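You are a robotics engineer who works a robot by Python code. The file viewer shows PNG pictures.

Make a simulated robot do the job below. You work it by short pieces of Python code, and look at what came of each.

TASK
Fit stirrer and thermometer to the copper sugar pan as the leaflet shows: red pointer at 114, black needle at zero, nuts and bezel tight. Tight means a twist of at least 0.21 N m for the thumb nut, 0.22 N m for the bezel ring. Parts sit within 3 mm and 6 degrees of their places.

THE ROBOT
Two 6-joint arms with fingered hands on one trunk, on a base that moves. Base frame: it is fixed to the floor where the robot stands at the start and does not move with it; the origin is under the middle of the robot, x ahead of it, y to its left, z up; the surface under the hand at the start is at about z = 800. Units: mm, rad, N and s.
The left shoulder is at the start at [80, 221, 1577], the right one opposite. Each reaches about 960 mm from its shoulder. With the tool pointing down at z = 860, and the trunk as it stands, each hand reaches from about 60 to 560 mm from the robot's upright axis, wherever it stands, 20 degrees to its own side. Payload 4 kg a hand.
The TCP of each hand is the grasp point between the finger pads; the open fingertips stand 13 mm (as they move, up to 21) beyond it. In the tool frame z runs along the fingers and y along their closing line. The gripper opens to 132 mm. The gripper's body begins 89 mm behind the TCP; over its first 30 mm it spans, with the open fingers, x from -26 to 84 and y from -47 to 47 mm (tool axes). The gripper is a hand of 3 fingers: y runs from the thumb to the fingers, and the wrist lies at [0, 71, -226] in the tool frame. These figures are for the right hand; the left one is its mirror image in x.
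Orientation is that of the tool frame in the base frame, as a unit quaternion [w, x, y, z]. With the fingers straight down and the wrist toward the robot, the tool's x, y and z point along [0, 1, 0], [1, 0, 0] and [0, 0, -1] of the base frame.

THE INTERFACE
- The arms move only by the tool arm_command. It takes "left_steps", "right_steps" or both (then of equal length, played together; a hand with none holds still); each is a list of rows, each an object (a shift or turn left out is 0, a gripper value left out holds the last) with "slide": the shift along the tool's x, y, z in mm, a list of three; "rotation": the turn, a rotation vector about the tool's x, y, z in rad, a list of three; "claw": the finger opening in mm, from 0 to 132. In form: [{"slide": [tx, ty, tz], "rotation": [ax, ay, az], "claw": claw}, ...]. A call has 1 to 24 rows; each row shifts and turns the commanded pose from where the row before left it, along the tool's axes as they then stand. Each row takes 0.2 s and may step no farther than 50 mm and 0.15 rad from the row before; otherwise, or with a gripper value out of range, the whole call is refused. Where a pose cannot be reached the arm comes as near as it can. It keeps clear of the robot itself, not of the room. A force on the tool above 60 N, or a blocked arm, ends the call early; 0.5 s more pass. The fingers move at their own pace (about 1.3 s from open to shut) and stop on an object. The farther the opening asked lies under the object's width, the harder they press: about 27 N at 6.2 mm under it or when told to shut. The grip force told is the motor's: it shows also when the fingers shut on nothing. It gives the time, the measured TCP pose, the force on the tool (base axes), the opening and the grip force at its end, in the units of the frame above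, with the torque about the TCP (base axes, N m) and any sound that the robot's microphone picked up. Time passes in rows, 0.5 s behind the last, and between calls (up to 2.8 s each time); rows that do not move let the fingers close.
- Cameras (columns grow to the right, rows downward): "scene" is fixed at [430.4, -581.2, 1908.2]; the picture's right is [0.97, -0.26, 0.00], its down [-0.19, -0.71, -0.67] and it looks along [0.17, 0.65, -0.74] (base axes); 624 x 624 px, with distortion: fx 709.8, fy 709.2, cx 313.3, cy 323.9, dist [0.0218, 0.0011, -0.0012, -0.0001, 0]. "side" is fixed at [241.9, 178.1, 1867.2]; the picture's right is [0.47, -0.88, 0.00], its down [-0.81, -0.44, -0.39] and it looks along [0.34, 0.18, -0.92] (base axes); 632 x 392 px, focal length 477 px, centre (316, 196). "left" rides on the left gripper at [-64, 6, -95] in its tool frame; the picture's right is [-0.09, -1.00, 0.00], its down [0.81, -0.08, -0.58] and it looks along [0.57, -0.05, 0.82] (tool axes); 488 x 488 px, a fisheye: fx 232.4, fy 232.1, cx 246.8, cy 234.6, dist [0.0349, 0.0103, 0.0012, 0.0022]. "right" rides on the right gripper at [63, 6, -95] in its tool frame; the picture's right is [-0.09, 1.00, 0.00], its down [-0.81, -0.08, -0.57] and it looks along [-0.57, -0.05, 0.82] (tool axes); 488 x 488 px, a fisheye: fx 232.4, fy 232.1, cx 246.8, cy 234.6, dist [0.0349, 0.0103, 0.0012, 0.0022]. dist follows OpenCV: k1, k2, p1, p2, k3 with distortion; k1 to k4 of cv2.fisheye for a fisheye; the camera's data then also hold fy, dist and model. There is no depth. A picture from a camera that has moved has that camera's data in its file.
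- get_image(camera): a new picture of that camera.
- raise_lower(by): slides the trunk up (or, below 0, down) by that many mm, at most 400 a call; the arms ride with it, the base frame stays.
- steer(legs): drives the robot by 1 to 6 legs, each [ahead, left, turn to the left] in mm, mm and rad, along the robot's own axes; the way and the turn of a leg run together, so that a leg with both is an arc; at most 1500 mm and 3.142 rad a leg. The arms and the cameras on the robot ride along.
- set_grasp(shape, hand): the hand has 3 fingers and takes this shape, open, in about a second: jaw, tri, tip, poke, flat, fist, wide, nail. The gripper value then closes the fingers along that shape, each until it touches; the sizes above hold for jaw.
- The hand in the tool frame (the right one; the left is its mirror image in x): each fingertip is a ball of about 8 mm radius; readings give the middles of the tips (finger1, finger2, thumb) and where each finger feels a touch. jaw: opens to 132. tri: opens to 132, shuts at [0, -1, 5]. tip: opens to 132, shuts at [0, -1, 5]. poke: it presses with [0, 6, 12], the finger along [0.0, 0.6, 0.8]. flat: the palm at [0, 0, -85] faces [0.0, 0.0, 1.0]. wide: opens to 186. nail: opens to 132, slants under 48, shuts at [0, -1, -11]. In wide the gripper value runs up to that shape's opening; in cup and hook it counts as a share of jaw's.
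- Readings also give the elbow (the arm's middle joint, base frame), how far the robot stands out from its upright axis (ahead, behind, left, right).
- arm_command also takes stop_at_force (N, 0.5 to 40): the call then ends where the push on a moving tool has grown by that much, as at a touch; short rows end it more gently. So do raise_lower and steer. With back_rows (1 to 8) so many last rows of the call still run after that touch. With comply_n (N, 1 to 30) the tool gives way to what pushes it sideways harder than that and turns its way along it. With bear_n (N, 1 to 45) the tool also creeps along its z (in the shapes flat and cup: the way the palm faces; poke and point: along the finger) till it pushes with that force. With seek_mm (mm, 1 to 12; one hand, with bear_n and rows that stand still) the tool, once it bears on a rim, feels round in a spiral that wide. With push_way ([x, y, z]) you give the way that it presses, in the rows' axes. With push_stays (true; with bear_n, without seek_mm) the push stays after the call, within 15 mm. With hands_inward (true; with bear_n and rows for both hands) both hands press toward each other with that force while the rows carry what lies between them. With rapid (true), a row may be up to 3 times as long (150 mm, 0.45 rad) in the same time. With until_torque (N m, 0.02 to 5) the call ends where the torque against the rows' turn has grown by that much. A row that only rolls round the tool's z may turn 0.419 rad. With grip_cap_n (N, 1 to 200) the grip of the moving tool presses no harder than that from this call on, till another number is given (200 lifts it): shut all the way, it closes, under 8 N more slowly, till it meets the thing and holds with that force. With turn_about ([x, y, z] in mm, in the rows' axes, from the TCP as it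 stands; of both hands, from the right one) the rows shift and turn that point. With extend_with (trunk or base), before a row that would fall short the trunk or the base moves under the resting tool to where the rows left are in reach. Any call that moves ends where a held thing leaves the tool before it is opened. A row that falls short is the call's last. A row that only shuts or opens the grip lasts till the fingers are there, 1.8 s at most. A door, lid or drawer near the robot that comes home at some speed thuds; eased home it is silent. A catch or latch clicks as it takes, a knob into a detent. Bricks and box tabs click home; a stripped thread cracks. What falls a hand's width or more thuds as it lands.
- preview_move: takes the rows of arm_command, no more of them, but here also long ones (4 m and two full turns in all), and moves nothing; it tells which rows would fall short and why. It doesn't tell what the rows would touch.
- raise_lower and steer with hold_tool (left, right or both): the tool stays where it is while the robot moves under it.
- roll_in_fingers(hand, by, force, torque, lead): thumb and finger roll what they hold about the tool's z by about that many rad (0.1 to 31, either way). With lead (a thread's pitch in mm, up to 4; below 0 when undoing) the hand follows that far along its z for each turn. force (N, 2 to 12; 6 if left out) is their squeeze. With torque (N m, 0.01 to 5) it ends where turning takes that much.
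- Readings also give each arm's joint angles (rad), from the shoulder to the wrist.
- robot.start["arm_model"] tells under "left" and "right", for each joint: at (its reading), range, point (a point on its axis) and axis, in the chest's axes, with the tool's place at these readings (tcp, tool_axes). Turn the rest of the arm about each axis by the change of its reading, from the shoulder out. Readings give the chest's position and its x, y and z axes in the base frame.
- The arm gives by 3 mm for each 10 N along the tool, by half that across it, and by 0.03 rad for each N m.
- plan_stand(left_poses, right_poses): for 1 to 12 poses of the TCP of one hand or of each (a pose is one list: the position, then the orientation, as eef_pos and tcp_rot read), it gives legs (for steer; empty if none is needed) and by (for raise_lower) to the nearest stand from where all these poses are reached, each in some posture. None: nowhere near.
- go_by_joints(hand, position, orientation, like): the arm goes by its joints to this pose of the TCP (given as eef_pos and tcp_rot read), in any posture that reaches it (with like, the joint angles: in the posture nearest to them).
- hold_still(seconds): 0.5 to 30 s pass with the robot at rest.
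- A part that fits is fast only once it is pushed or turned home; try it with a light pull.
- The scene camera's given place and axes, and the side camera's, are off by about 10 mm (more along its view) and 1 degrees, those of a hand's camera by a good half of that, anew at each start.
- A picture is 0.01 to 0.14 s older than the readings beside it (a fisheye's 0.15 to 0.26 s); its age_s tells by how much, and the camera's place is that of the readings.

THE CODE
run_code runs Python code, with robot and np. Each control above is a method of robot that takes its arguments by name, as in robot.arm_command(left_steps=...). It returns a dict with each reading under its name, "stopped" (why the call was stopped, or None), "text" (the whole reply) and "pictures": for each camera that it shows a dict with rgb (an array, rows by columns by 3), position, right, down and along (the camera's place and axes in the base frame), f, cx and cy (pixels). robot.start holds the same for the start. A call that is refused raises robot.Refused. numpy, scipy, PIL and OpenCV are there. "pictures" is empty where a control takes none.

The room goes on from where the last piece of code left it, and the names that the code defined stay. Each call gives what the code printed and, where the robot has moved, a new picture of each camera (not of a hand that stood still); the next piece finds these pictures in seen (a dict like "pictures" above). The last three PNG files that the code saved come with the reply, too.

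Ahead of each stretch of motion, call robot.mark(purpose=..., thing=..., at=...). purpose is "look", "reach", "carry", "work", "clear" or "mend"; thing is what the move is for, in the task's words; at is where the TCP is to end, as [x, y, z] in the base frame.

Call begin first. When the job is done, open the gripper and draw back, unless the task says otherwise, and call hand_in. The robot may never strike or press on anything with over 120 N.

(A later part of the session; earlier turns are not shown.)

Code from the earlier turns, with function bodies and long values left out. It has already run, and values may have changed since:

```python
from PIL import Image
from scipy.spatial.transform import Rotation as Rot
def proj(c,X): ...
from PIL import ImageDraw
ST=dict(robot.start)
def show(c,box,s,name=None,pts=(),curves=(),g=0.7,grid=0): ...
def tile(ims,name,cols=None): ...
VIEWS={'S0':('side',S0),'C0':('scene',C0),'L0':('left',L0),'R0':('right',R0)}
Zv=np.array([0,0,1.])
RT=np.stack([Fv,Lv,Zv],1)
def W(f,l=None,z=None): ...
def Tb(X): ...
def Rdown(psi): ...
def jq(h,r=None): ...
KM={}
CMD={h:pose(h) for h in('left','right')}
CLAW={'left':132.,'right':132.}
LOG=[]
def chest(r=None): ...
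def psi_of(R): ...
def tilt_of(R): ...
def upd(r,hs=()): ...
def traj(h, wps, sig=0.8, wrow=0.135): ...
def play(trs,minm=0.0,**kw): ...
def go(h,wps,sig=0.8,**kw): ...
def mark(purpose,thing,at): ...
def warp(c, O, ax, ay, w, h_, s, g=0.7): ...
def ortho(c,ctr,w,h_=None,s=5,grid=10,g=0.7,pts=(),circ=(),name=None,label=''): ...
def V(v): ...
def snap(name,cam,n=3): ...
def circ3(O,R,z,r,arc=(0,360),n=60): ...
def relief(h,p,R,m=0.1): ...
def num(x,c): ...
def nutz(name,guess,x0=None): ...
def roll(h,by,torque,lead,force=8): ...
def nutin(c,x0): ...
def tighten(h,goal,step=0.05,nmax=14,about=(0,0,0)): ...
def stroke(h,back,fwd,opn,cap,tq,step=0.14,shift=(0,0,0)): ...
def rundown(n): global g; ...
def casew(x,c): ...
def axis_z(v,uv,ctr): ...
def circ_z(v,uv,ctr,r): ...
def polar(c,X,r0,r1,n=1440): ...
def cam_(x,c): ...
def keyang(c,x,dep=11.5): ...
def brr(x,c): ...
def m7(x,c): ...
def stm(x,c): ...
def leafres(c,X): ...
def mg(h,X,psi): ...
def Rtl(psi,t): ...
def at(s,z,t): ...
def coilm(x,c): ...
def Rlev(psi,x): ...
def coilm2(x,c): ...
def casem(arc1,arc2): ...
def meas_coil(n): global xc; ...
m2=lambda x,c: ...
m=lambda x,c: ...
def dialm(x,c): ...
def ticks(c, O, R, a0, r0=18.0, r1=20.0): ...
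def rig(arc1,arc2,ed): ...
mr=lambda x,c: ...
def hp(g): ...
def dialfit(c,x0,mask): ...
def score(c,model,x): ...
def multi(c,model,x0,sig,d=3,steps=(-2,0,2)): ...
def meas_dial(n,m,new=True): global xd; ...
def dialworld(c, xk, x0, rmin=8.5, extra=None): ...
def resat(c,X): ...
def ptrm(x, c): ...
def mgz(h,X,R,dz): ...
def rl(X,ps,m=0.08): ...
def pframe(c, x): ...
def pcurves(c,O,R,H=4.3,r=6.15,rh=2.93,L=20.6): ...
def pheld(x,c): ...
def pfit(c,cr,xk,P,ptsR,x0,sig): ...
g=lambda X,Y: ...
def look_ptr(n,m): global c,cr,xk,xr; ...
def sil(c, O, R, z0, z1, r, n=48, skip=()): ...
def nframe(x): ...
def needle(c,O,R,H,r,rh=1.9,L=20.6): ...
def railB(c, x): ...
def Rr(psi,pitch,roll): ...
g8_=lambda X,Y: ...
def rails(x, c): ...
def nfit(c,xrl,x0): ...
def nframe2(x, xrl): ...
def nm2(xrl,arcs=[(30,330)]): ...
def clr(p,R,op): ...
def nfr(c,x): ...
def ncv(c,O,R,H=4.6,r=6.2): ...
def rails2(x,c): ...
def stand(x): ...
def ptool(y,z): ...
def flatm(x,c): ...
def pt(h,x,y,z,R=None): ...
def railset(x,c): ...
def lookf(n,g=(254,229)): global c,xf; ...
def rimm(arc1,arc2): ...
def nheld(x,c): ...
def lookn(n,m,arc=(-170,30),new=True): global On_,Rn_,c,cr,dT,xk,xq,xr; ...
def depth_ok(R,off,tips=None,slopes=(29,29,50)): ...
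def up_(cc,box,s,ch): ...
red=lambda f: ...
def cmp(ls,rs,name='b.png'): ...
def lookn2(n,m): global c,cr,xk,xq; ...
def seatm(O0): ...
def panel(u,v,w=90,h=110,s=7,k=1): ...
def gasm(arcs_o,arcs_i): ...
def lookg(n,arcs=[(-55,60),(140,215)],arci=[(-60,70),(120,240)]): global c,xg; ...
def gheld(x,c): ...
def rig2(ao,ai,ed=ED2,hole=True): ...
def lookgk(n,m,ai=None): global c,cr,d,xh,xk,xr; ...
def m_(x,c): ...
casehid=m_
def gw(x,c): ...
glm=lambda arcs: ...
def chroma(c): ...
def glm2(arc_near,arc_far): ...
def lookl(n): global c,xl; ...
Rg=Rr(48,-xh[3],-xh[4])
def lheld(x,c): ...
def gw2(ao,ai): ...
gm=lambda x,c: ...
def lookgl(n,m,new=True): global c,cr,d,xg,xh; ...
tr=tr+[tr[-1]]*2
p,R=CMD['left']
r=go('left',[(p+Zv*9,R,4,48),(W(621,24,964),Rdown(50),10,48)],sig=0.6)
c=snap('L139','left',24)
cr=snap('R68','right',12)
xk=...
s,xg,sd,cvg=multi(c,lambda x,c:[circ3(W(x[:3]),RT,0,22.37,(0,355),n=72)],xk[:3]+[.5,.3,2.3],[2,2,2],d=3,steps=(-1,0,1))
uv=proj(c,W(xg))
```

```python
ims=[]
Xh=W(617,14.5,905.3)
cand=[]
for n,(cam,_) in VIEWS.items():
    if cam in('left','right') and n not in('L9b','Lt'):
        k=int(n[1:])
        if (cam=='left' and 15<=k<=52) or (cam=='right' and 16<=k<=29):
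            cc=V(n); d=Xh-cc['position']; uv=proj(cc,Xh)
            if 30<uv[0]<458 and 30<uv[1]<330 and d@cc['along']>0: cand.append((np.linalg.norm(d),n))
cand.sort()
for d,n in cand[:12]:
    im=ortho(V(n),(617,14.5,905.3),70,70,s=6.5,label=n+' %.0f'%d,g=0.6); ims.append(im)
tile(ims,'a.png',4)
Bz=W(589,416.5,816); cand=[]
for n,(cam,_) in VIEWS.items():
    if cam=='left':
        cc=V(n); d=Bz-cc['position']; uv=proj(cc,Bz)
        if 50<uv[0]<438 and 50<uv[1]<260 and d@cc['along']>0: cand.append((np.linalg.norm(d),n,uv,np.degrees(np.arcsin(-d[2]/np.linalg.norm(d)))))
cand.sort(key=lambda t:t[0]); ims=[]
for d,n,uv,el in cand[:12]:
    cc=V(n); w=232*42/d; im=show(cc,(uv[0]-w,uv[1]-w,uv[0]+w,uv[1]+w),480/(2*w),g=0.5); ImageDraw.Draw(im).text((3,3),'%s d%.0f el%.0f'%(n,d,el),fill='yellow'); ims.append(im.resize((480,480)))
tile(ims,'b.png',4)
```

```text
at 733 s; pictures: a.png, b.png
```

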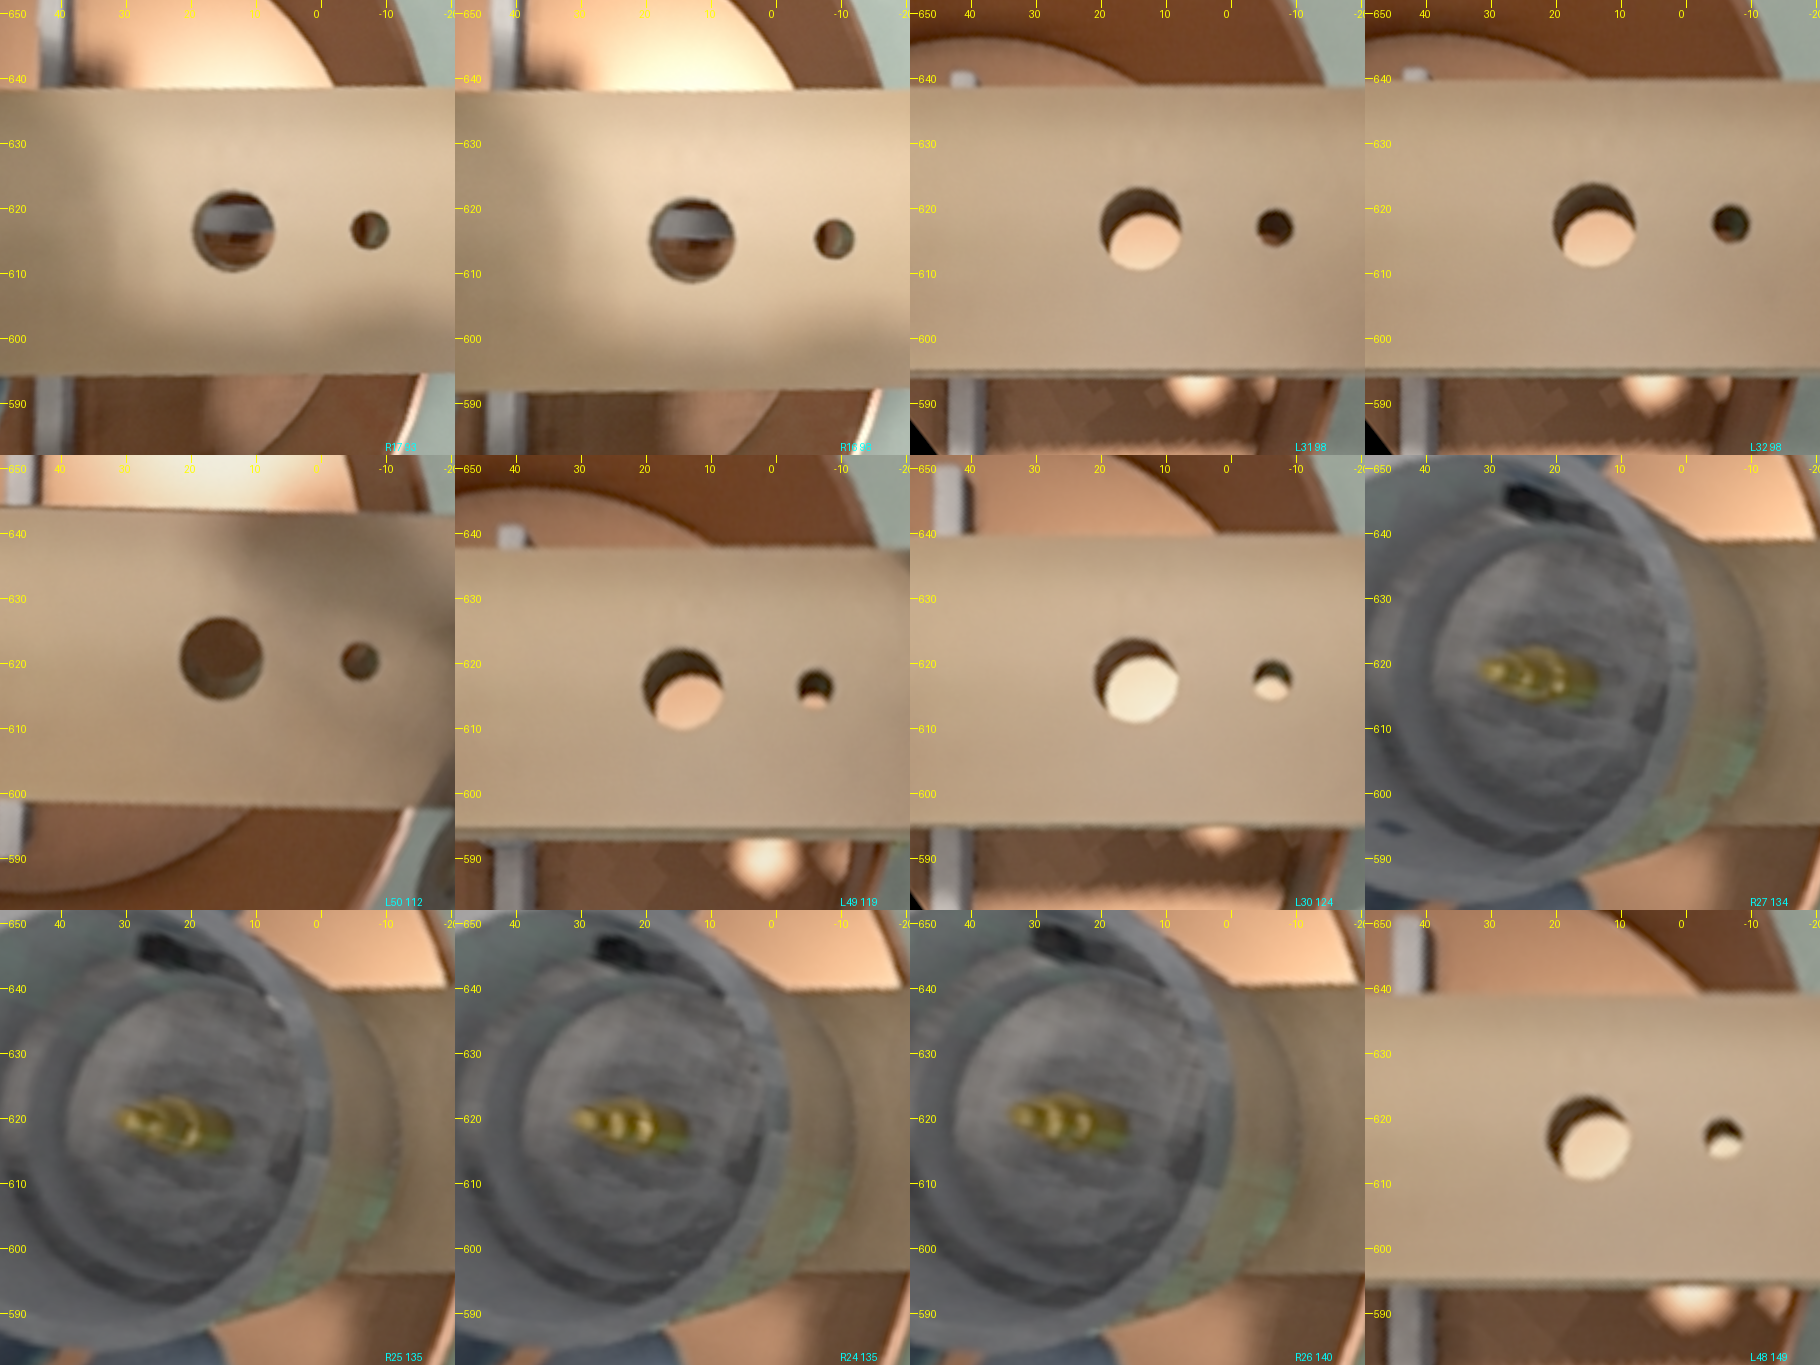

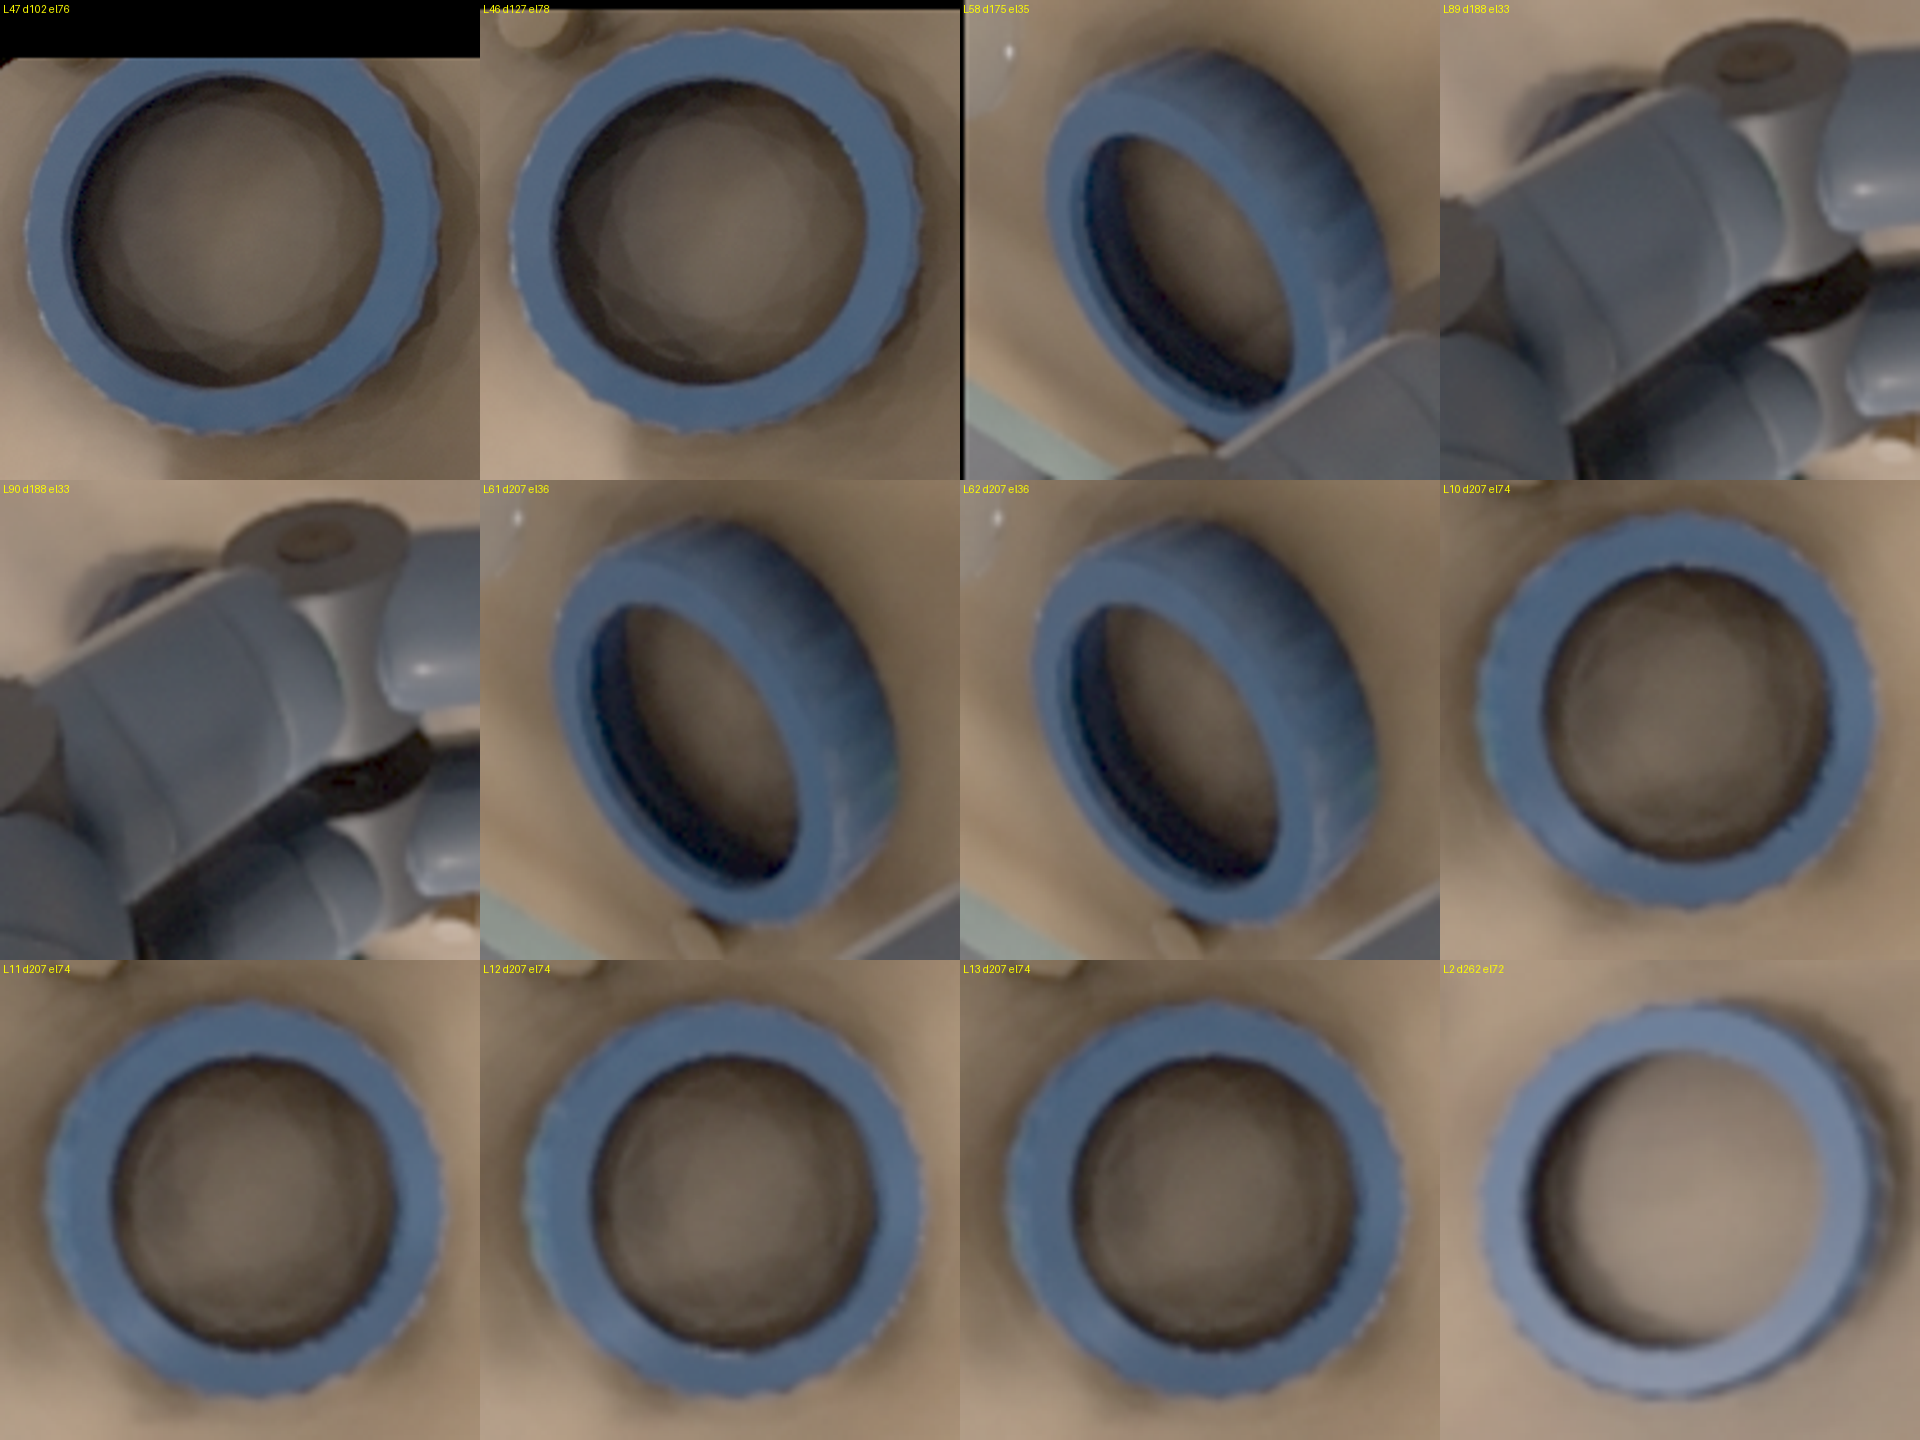

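```python
pc,Rc=chest()
print([(ps,round(float(mg('left',(617,15,941),ps)[0]),2)) for ps in range(0,270,6)])
print([(ps,round(float(mg('left',(589,416.5,825),ps)[0]),2)) for ps in range(60,270,10)])
for n in ['R24','R26']:
    cc=V(n); print(n,cc['tips'])
cc=V('R26'); p,R=cc['tool']
im=Image.fromarray(warp(cc,p+R@np.array([12,0,-35.]),R[:,1],-R[:,2],180,110,6,0.6)); d=ImageDraw.Draw(im)
for y in range(-80,81,10): d.line([(y+90)*6,0,(y+90)*6,660],fill=(255,255,0)) if y%20==0 else None; d.text(((y+90)*6+2,2),str(y),fill='yellow')
for z in range(-80,21,20): d.line([0,(z+90)*6,1080,(z+90)*6],fill=(255,255,0)); d.text((2,(z+90)*6+2),str(z),fill='yellow')
im.save('a.png')
im=Image.fromarray(warp(cc,p+R@np.array([0,0,-35.]),R[:,1],-R[:,2],180,110,6,0.6)); d=ImageDraw.Draw(im)
for y in range(-80,81,20): d.line([(y+90)*6,0,(y+90)*6,660],fill=(255,255,0)); d.text(((y+90)*6+2,2),str(y),fill='yellow')
for z in range(-80,21,20): d.line([0,(z+90)*6,1080,(z+90)*6],fill=(255,255,0)); d.text((2,(z+90)*6+2),str(z),fill='yellow')
im.save('b.png')
```

```text
[(0, -0.08), (6, -0.04), (12, 0.01), (18, 0.05), (24, 0.1), (30, 0.16), (36, 0.21), (42, 0.27), (48, 0.33), (54, 0.4), (60, 0.47), (66, 0.53), (72, 0.6), (78, 0.67), (84, 0.74), (90, 0.81), (96, 0.82), (102, 0.75), (108, 0.62), (114, 0.48), (120, 0.33), (126, 0.17), (132, 0.0), (138, -0.11), (144, 0.06), (150, 0.23), (156, 0.39), (162, 0.53), (168, 0.67), (174, 0.79), (180, 0.83), (186, 0.79), (192, 0.72), (198, 0.65), (204, 0.58), (210, 0.51), (216, 0.44), (222, 0.38), (228, 0.31), (234, 0.25), (240, 0.19), (246, 0.14), (252, 0.09), (258, 0.04), (264, -0.01)]
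[(60, 0.15), (70, 0.19), (80, 0.24), (90, 0.29), (100, 0.36), (110, 0.44), (120, 0.53), (130, 0.63), (140, 0.74), (150, 0.85), (160, 0.9), (170, 0.87), (180, 0.85), (190, 0.79), (200, 0.46), (210, 0.04), (220, 0.15), (230, 0.55), (240, 0.83), (250, 0.85), (260, 0.88)]
R24 [[ 11.5  31.4   4.6]
 [-13.   30.6   5. ]
 [ -0.4 -33.4   4.6]]
R26 [[ 11.6  32.2   5.8]
 [-13.   30.6   5. ]
 [ -0.4 -33.4   4.6]]
at 733 s; pictures: a.png, b.png
```

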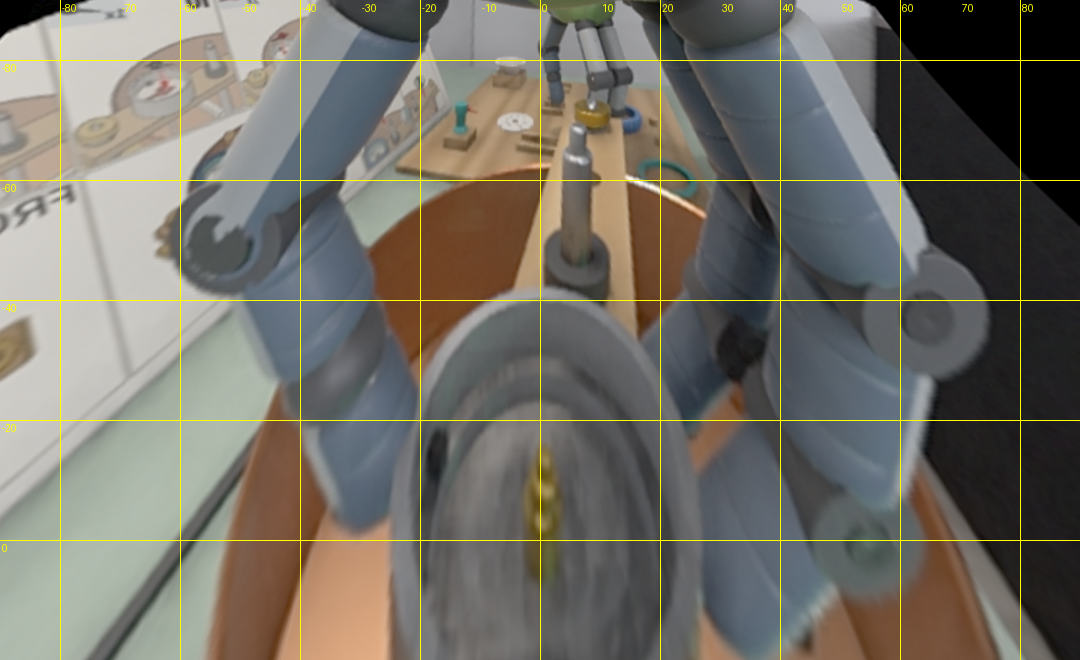

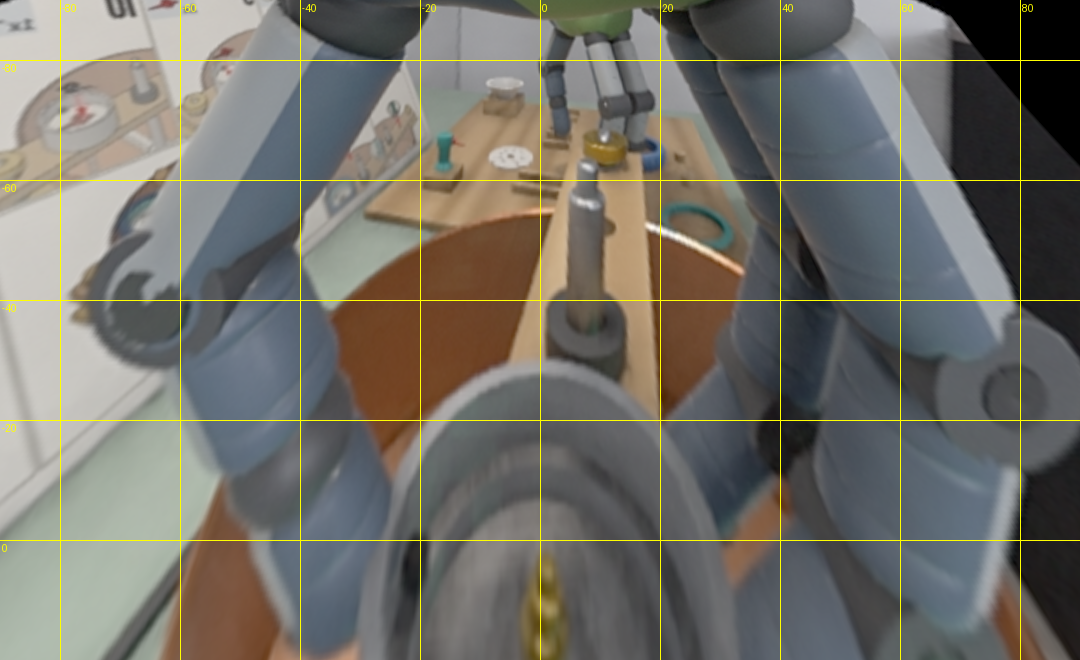

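```python
print(CMD['left'][0], Tb(CMD['left'][0]), psi_of(CMD['left'][1]))
print(ST.keys())
```

```text
[566.79 254.88 964.  ] [621.  24. 964.] 50.00000000000001
dict_keys(['stopped', 'text', 'clock', 'left_eef_pos', 'left_tcp_rot', 'left_wrist_force', 'left_wrist_torque', 'left_finger_gap', 'left_grip_force', 'left_shape', 'left_fingertips', 'left_joint angles', 'left_elbow', 'right_eef_pos', 'right_tcp_rot', 'right_wrist_force', 'right_wrist_torque', 'right_finger_gap', 'right_grip_force', 'right_shape', 'right_fingertips', 'right_joint angles', 'right_elbow', 'trunk travel left (down, up)', 'robot x, y, heading', 'stands out', 'chest position', 'chest axes', 'pictures', 'arm_model', "left joints allow a turn about the tool's z of", "right joints allow a turn about the tool's z of", 'left_mean force', 'right_mean force', 'left_touch', 'stopped in row 7 (left hand)', 'stopped in row 3 (left hand)', 'right_touch', 'stopped in row 4 (right hand)', 'stopped in row 6 (right hand)', 'stopped in row 5 (right hand)', 'stopped in row 5 (left hand)', 'the left tool went since the first touch', 'fingers rolled', 'strokes', 'stopped in row 11 (left hand)', 'stopped in row 11 (right hand)', 'stopped in row 4 (left hand)', 'stopped in row 6 (left hand)'])
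at 733 s; pictures: none, as the robot has not moved
```

```python
cs=snap('S_a','scene'); cd=snap('D_a','side'); cr=snap('R_a','right')
show(cs,(0,0,624,624),2,'a.png'); show(cd,(0,0,632,392),2.5,'b.png'); show(cr,(0,0,488,488),2.5,'c.png')
```

```text
at 733 s; pictures: a.png, b.png, c.png
```

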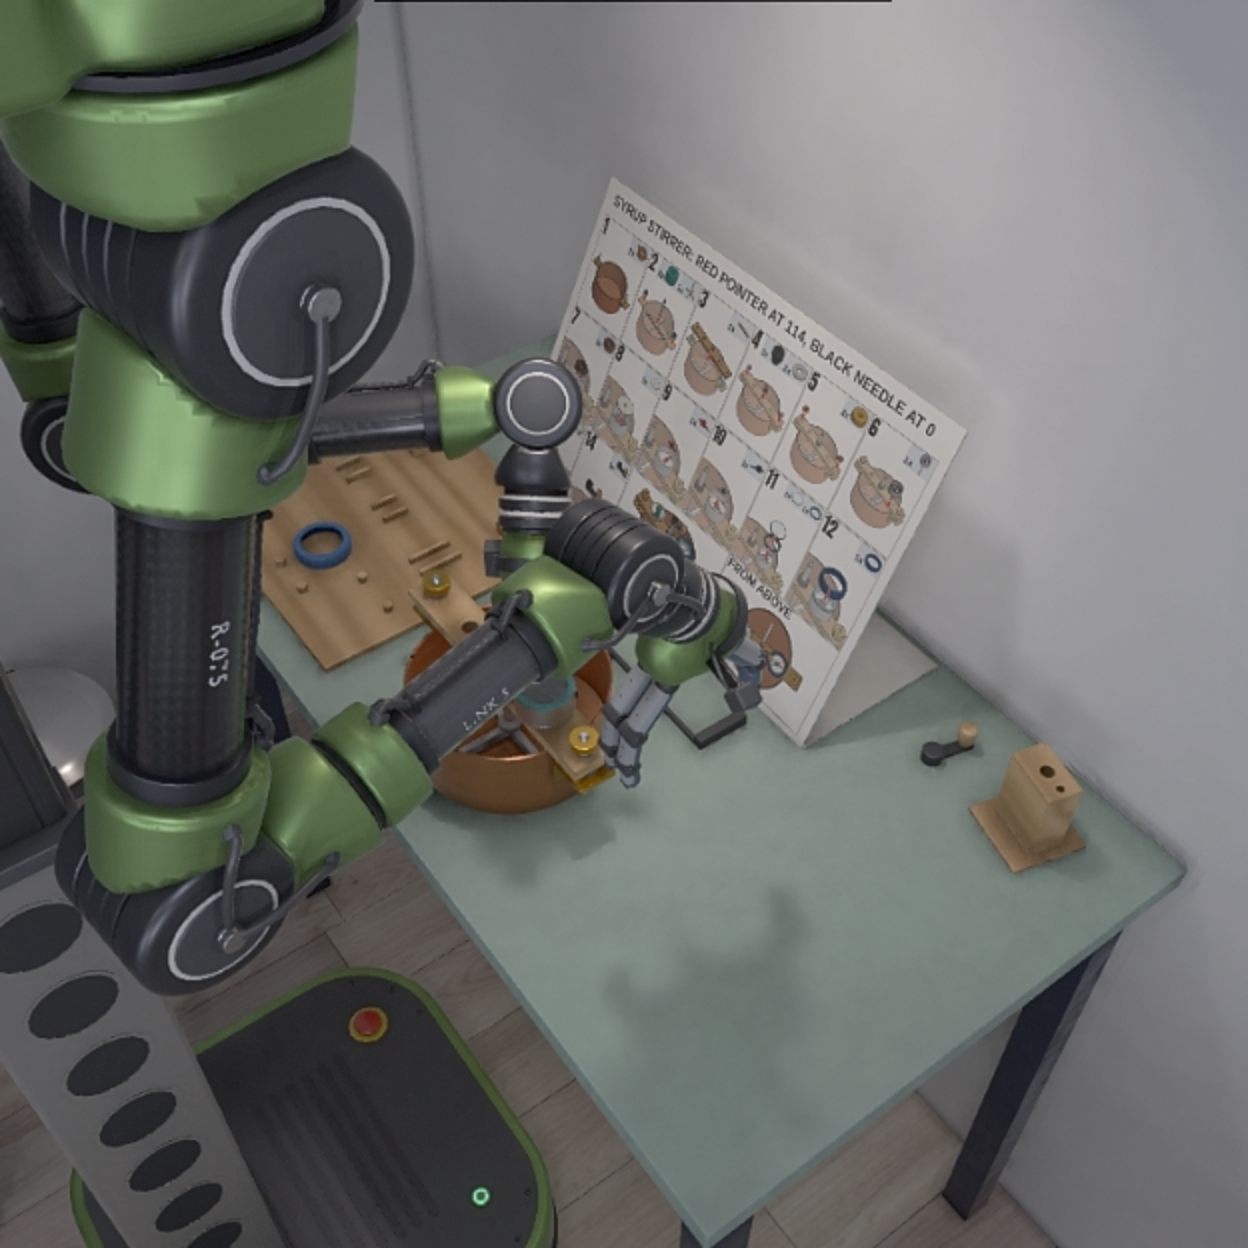

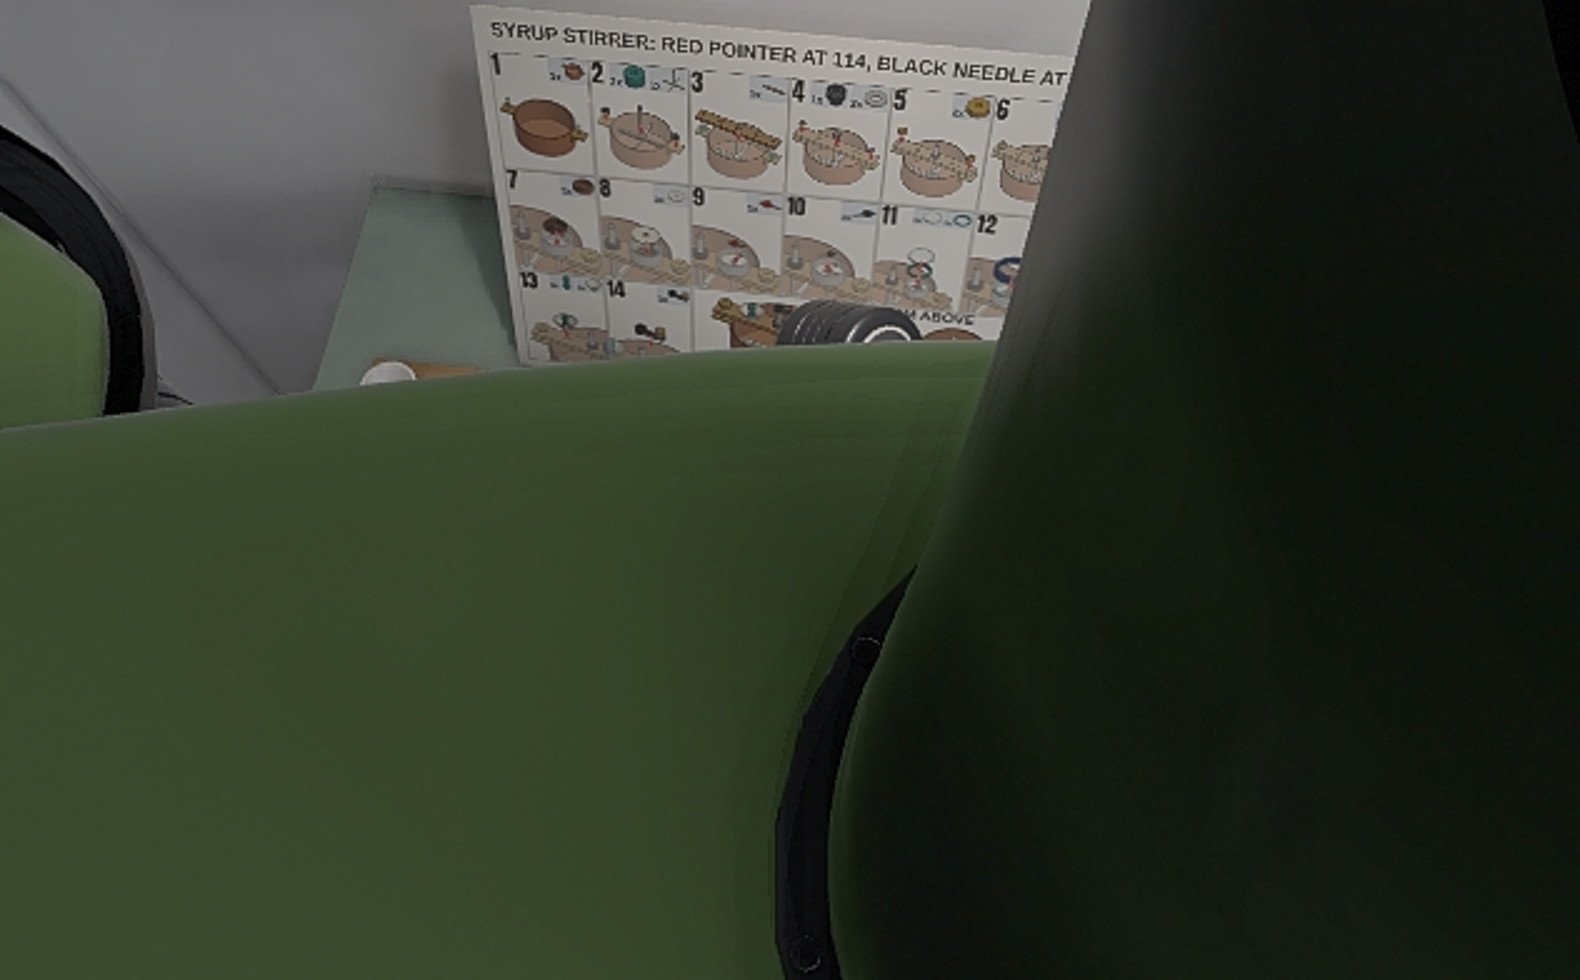

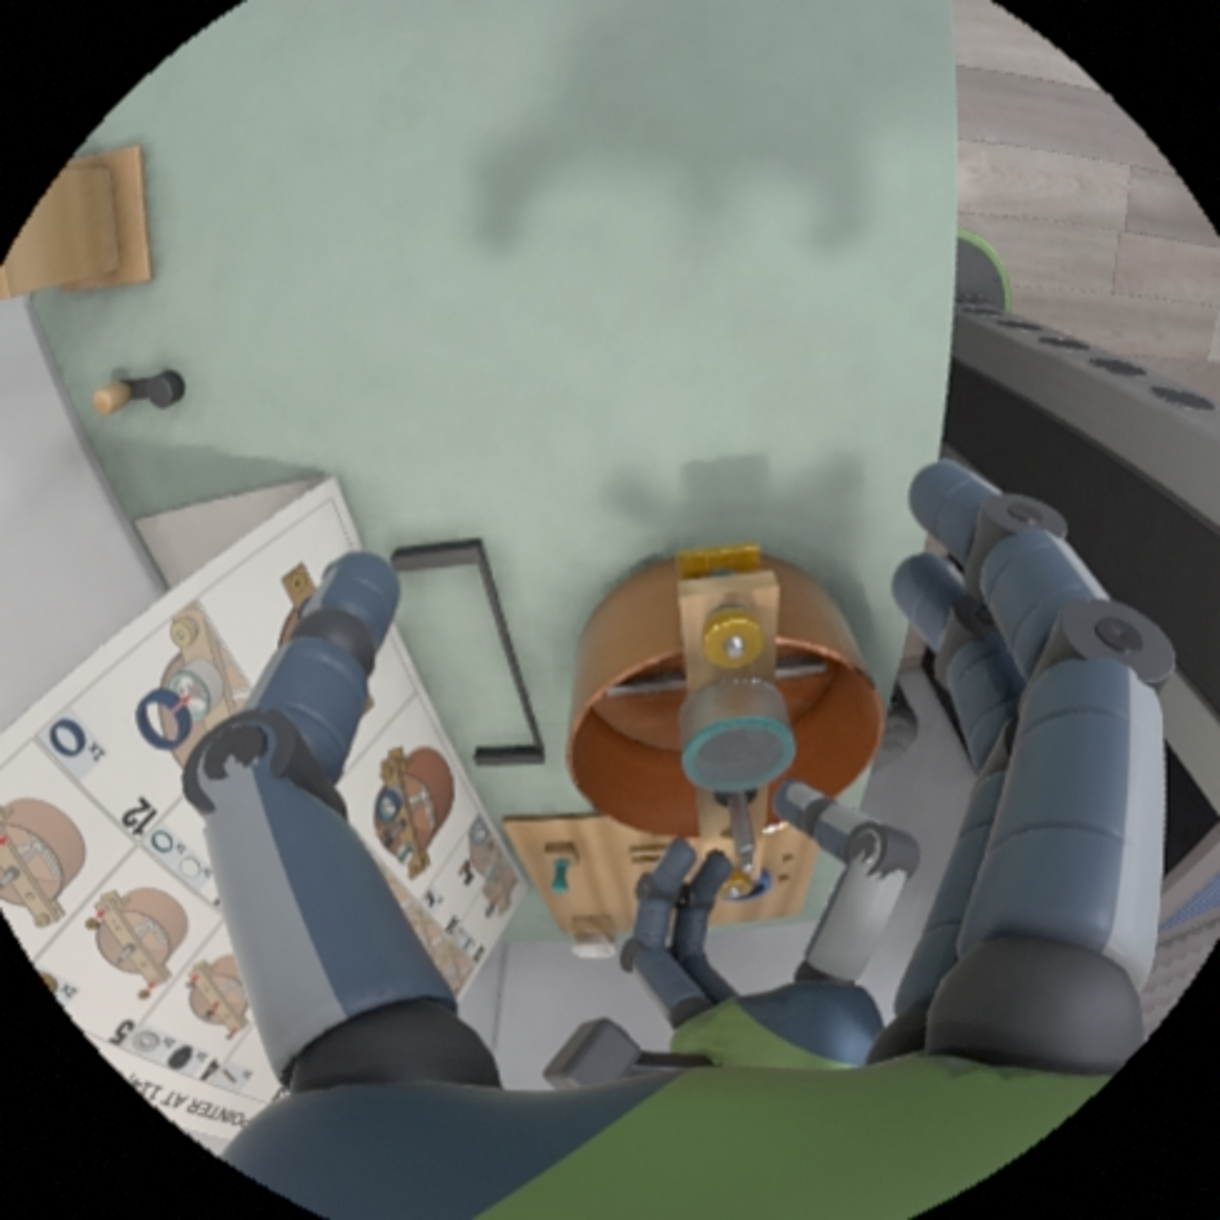

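```python
print(ST['left_fingertips'], ST['right_fingertips'])
seen_=set()
for r in LOG:
    for h in('left','right'):
        if h+'_fingertips' in r and r.get(h+'_shape') in('jaw','tip','tri'):
            k=(r[h+'_shape'],int(round(r[h+'_finger_gap']/4)))
            if k in seen_: continue
            seen_.add(k)
            p=np.array(r[h+'_eef_pos']); q=r[h+'_tcp_rot']; R=Rot.from_quat([q[1],q[2],q[3],q[0]]).as_matrix()
            print(h,r[h+'_shape'],r[h+'_finger_gap'],np.round(np.array(r[h+'_fingertips']),1).tolist())
pc,Rc=chest()
print('     ',' '.join('%5d'%p for p in range(40,250,10)))
for l in range(20,440,40):
    print('%5d'%l,' '.join('%5.2f'%mg('left',(605,l,1000),p)[0] for p in range(40,250,10)))
```

```text
[[-12.4, 31.1, -11.2], [12.0, 32.5, -11.1], [0.0, -32.9, -12.0]] [[12.2, 63.1, 5.4], [-12.6, 63.0, 4.8], [0.4, -64.3, 4.7]]
left tip 131.8 [[-12.2, 74.1, 5.3], [12.0, 73.6, 5.4], [-0.3, -75.0, 3.3]]
right jaw 132.1 [[12.2, 74.2, 5.2], [-12.0, 73.8, 4.6], [-0.1, -75.3, 3.6]]
left tip 59.4 [[-12.5, 37.7, 5.1], [12.3, 37.7, 5.1], [0.3, -38.9, 4.4]]
right jaw 60.2 [[11.4, 37.2, 5.2], [-11.5, 37.9, 4.7], [0.5, -39.3, 3.7]]
left tip 44.8 [[-12.0, 30.7, 4.6], [12.0, 30.8, 5.2], [0.0, -30.4, 3.7]]
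right jaw 21.6 [[11.2, 18.1, 4.7], [-12.6, 19.2, 5.2], [0.1, -19.7, 4.2]]
right jaw 22.3 [[11.6, 20.1, 5.9], [-12.1, 19.7, 6.6], [0.0, -21.3, 4.5]]
left tip 16.4 [[-11.3, 18.9, 4.7], [11.3, 10.2, 4.6], [0.2, -18.8, 4.0]]
left tip 13.9 [[-11.9, 17.4, 5.9], [12.0, 7.2, 3.3], [-0.2, -14.7, 2.5]]
left tip 34.9 [[-12.5, 25.6, 6.1], [11.5, 25.3, 4.8], [-0.4, -26.9, 5.2]]
left tip 40.8 [[-12.2, 29.1, 5.6], [12.3, 28.2, 5.1], [-0.3, -30.2, 5.6]]
left tip 24.5 [[-12.5, 17.4, 5.0], [11.3, 28.5, 5.3], [-0.3, -19.6, 3.5]]
right jaw 1.6 [[12.6, 11.0, 5.5], [-11.6, 3.0, 2.8], [0.1, -10.2, 4.1]]
right jaw 27.7 [[12.4, 22.1, 5.0], [-11.8, 21.1, 5.1], [-0.6, -22.6, 4.4]]
right jaw 56.3 [[12.7, 36.2, 5.5], [-12.4, 35.9, 5.4], [-0.1, -37.4, 4.5]]
right jaw 39.6 [[11.7, 27.3, 5.3], [-11.4, 28.1, 5.4], [-0.3, -27.5, 2.8]]
right jaw 81.2 [[11.8, 47.3, 4.7], [-11.3, 48.4, 5.3], [0.2, -50.4, 3.8]]
left tip 18.4 [[-12.0, 18.4, 5.7], [11.5, 16.6, 4.7], [-0.1, -17.4, 4.8]]
left tip 129.8 [[-11.9, 71.2, 5.8], [12.4, 71.4, 5.7], [-1.0, -74.3, 4.2]]
left tip 27.4 [[-12.2, 22.0, 5.2], [12.3, 22.0, 5.9], [-0.4, -23.1, 4.6]]
left tip 52.3 [[-11.7, 34.4, 4.9], [12.1, 34.2, 4.9], [0.6, -34.5, 3.6]]
right jaw 75.3 [[12.2, 45.2, 5.3], [-12.6, 45.2, 5.2], [-0.3, -46.4, 4.2]]
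right jaw 48.5 [[12.2, 33.5, 5.0], [-11.5, 32.2, 4.2], [0.2, -31.9, 3.1]]
right jaw 88.0 [[11.9, 53.2, 5.0], [-11.3, 52.6, 4.9], [0.5, -54.5, 4.3]]
right jaw 110.0 [[12.2, 63.1, 5.4], [-12.6, 63.0, 4.8], [0.4, -64.3, 4.7]]
left tip 30.3 [[-12.2, 21.8, 5.5], [11.4, 21.3, 5.0], [-0.4, -24.2, 4.4]]
         40    50    60    70    80    90   100   110   120   130   140   150   160   170   180   190   200   210   220   230   240
   20  0.12  0.23  0.34  0.45  0.57  0.63  0.61  0.49  0.26  0.02 -0.04  0.21  0.44  0.60  0.62  0.60  0.48  0.37  0.25  0.15  0.05
   60  0.06  0.16  0.27  0.39  0.50  0.58  0.56  0.54  0.40  0.16 -0.10  0.09  0.34  0.54  0.55  0.58  0.54  0.42  0.30  0.19  0.09
  100 -0.01  0.09  0.20  0.31  0.43  0.55  0.53  0.51  0.49  0.32  0.06 -0.07  0.20  0.45  0.50  0.52  0.54  0.49  0.37  0.25  0.14
  140 -0.08  0.01  0.12  0.23  0.34  0.46  0.50  0.48  0.46  0.45  0.26 -0.01  0.02  0.29  0.45  0.47  0.48  0.51  0.45  0.33  0.21
  180 -0.15 -0.06  0.03  0.14  0.25  0.36  0.49  0.47  0.45  0.44  0.42  0.22 -0.07  0.09  0.36  0.43  0.44  0.46  0.48  0.42  0.30
  220 -0.22 -0.14 -0.05  0.04  0.15  0.26  0.38  0.47  0.45  0.43  0.42  0.41  0.18 -0.11  0.13  0.41  0.42  0.43  0.45  0.47  0.40
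  260 -0.28 -0.21 -0.13 -0.05  0.05  0.16  0.27  0.39  0.47  0.45  0.43  0.41  0.40  0.16 -0.14  0.16  0.40  0.41  0.43  0.45  0.47
  300 -0.34 -0.28 -0.21 -0.13 -0.04  0.06  0.17  0.28  0.40  0.47  0.45  0.43  0.42  0.41  0.13 -0.11  0.18  0.41  0.42  0.43  0.45
  340 -0.38 -0.33 -0.27 -0.20 -0.11 -0.02  0.08  0.19  0.30  0.42  0.48  0.46  0.44  0.43  0.36  0.09 -0.07  0.21  0.42  0.44  0.45
  380 -0.40 -0.37 -0.32 -0.25 -0.18 -0.09  0.00  0.10  0.21  0.33  0.45  0.51  0.48  0.47  0.45  0.29  0.02 -0.02  0.26  0.45  0.46
  420 -0.41 -0.39 -0.35 -0.30 -0.23 -0.15 -0.06  0.04  0.14  0.25  0.36  0.48  0.54  0.52  0.50  0.45  0.20 -0.07  0.06  0.32  0.49
at 733 s; pictures: none, as the robot has not moved
```

```python
for z in (825,880,940,985):
    print('z',z); print('     ',' '.join('%5d'%p for p in range(120,270,10)))
    for l in (20,100,180,260,340,416):
        print('%5d'%l,' '.join('%5.2f'%mg('left',(595 if l>100 else 617,l,z),p)[0] for p in range(120,270,10)))
print(KM['left']['L']); print(mg('left',(605,260,1000),180), mg('left',(589,416,825),245), jq('left'))
```

```text
z 825
        120   130   140   150   160   170   180   190   200   210   220   230   240   250   260
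   20  0.54  0.18 -0.04  0.36  0.69  0.94  0.98  0.96  0.90  0.79  0.68  0.59  0.50  0.42  0.36
  100  0.89  0.61  0.24 -0.08  0.35  0.69  0.90  0.93  0.95  0.89  0.78  0.67  0.57  0.48  0.39
  180  0.80  0.78  0.76  0.42 -0.06  0.27  0.67  0.77  0.79  0.82  0.84  0.79  0.68  0.57  0.48
  260  0.82  0.79  0.76  0.74  0.73  0.37 -0.14  0.36  0.73  0.74  0.76  0.79  0.82  0.77  0.66
  340  0.67  0.79  0.84  0.82  0.79  0.77  0.67  0.28 -0.06  0.41  0.76  0.78  0.80  0.82  0.85
  416  0.54  0.64  0.75  0.86  0.91  0.88  0.86  0.77  0.43  0.00  0.18  0.57  0.85  0.87  0.89
z 880
        120   130   140   150   160   170   180   190   200   210   220   230   240   250   260
   20  0.43  0.12 -0.06  0.27  0.57  0.81  0.98  0.89  0.77  0.66  0.55  0.44  0.35  0.26  0.19
  100  0.76  0.50  0.17 -0.09  0.26  0.57  0.82  0.87  0.89  0.77  0.65  0.54  0.43  0.33  0.25
  180  0.73  0.71  0.65  0.32 -0.07  0.20  0.55  0.71  0.73  0.75  0.78  0.67  0.55  0.45  0.35
  260  0.76  0.73  0.70  0.68  0.62  0.28 -0.14  0.27  0.62  0.68  0.70  0.73  0.76  0.65  0.53
  340  0.55  0.67  0.78  0.75  0.73  0.71  0.55  0.20 -0.08  0.32  0.65  0.71  0.73  0.76  0.76
  416  0.40  0.51  0.62  0.74  0.85  0.82  0.80  0.64  0.34 -0.02  0.12  0.46  0.74  0.81  0.83
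z 940
        120   130   140   150   160   170   180   190   200   210   220   230   240   250   260
   20  0.35  0.08 -0.07  0.22  0.47  0.70  0.82  0.75  0.64  0.52  0.41  0.30  0.20  0.11  0.03
  100  0.66  0.41  0.13 -0.10  0.21  0.48  0.70  0.72  0.74  0.64  0.52  0.40  0.29  0.19  0.10
  180  0.62  0.61  0.55  0.25 -0.08  0.15  0.46  0.60  0.62  0.63  0.65  0.54  0.42  0.31  0.21
  260  0.63  0.62  0.60  0.59  0.53  0.22 -0.14  0.21  0.52  0.59  0.60  0.62  0.63  0.52  0.40
  340  0.42  0.54  0.65  0.63  0.62  0.60  0.46  0.15 -0.09  0.25  0.55  0.61  0.62  0.64  0.63
  416  0.27  0.38  0.49  0.61  0.70  0.68  0.66  0.54  0.27 -0.04  0.08  0.38  0.64  0.67  0.69
z 985
        120   130   140   150   160   170   180   190   200   210   220   230   240   250   260
   20  0.31  0.06 -0.08  0.18  0.42  0.63  0.68  0.65  0.53  0.42  0.31  0.20  0.10  0.00 -0.09
  100  0.55  0.36  0.10 -0.10  0.17  0.43  0.56  0.58  0.60  0.54  0.42  0.30  0.19  0.09 -0.01
  180  0.48  0.46  0.45  0.22 -0.09  0.12  0.41  0.46  0.47  0.49  0.51  0.44  0.33  0.21  0.11
  260  0.49  0.47  0.46  0.44  0.43  0.18 -0.14  0.18  0.43  0.44  0.46  0.47  0.49  0.42  0.30
  340  0.32  0.44  0.51  0.49  0.47  0.46  0.41  0.12 -0.09  0.21  0.45  0.46  0.48  0.50  0.52
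  416  0.17  0.28  0.39  0.51  0.56  0.54  0.52  0.48  0.23 -0.05  0.06  0.33  0.51  0.53  0.55
[[-1.87  1.87]
 [-1.15  2.16]
 [ 0.03  2.57]
 [-2.86  2.86]
 [-2.01  2.01]
 [-3.    3.  ]]
(np.float64(-0.13855665701966036), array([ 0.01, -0.55,  2.17,  0.  , -0.92,  3.14])) (np.float64(0.8419324088954867), array([ 0.43, -0.31,  1.49, -0.68, -0.73, -2.02])) [-0.52 -0.06  1.69  0.7  -1.72  1.48]
at 733 s; pictures: none, as the robot has not moved
```

```python
def need(h,X,ps,m=0.08):
    try: return tilt_of(relief(h,W(X),Rdown(ps),m))
    except Exception: return -1
for z in (880,985):
    print('z',z); print('     ',' '.join('%4d'%p for p in range(50,-131,-15)))
    for l in (20,100,180,260,340,416):
        print('%5d'%l,' '.join('%4.0f'%need('left',(600 if l>100 else 617,l,z),p) for p in range(50,-131,-15)))
for ps in (-120,-150,180,150): print(ps,mg('left',(617,15,941),ps))
for ps in (105,120,150,180,210): print('R',ps,mg('right',(617,15,941),ps))
```

```text
z 880
        50   35   20    5  -10  -25  -40  -55  -70  -85 -100 -115 -130
   20    0    0    0    0    4    8    9    9    6    0    0    0    0
  100    0    0    0    4    9   10   10    8    4    0    0    0    0
  180    0    0    4    8   10   10    8    5    0    0    0    0    0
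  260    0    5    8   10    9    8    4    0    0    0    0    0    0
  340    6    9   10    9    7    2    0    0    0    0    0    0    0
  416    9   10   10    7    2    0    0    0    0    0    0    0    0
z 985
        50   35   20    5  -10  -25  -40  -55  -70  -85 -100 -115 -130
   20    0    0   11   19   24   27   28   27   25   21   14    3    0
  100    0    9   17   22   25   27   27   25   22   16    8    0    0
  180    9   16   21   24   25   25   24   21   17    9    0    0    0
  260   17   21   24   25   24   23   20   15    7    0    0    0    0
  340   22   24   25   25   23   20   14    5    0    0    0    0    0
  416   25   26   26   24   21   14    5    0    0    0    0    0    0
-120 (np.float64(0.19436172776490346), array([-0.92,  0.  ,  1.55, -0.65, -1.81, -1.24]))
-150 (np.float64(0.5112744363005883), array([-0.94, -0.09,  1.65, -0.69, -1.5 , -1.64]))
180 (np.float64(0.8283407433151067), array([-0.9 , -0.18,  1.74, -0.59, -1.15, -2.1 ]))
150 (np.float64(0.2296133744184945), array([-0.8 , -0.24,  1.78, -0.23, -0.88, -2.77]))
R 105 (np.float64(0.09910790792371271), array([-0.83, -0.05,  1.6 , -0.62, -1.91, -1.12]))
R 120 (np.float64(0.24228129339671955), array([-0.85, -0.09,  1.65, -0.67, -1.76, -1.32]))
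R 150 (np.float64(0.5750272328876465), array([-0.86, -0.19,  1.74, -0.69, -1.43, -1.72]))
R 180 (np.float64(0.749474379301494), array([-0.8 , -0.27,  1.82, -0.54, -1.08, -2.21]))
R 210 (np.float64(0.05223520718922092), array([-0.68, -0.32,  1.85, -0.12, -0.85, -2.95]))
at 733 s; pictures: none, as the robot has not moved
```

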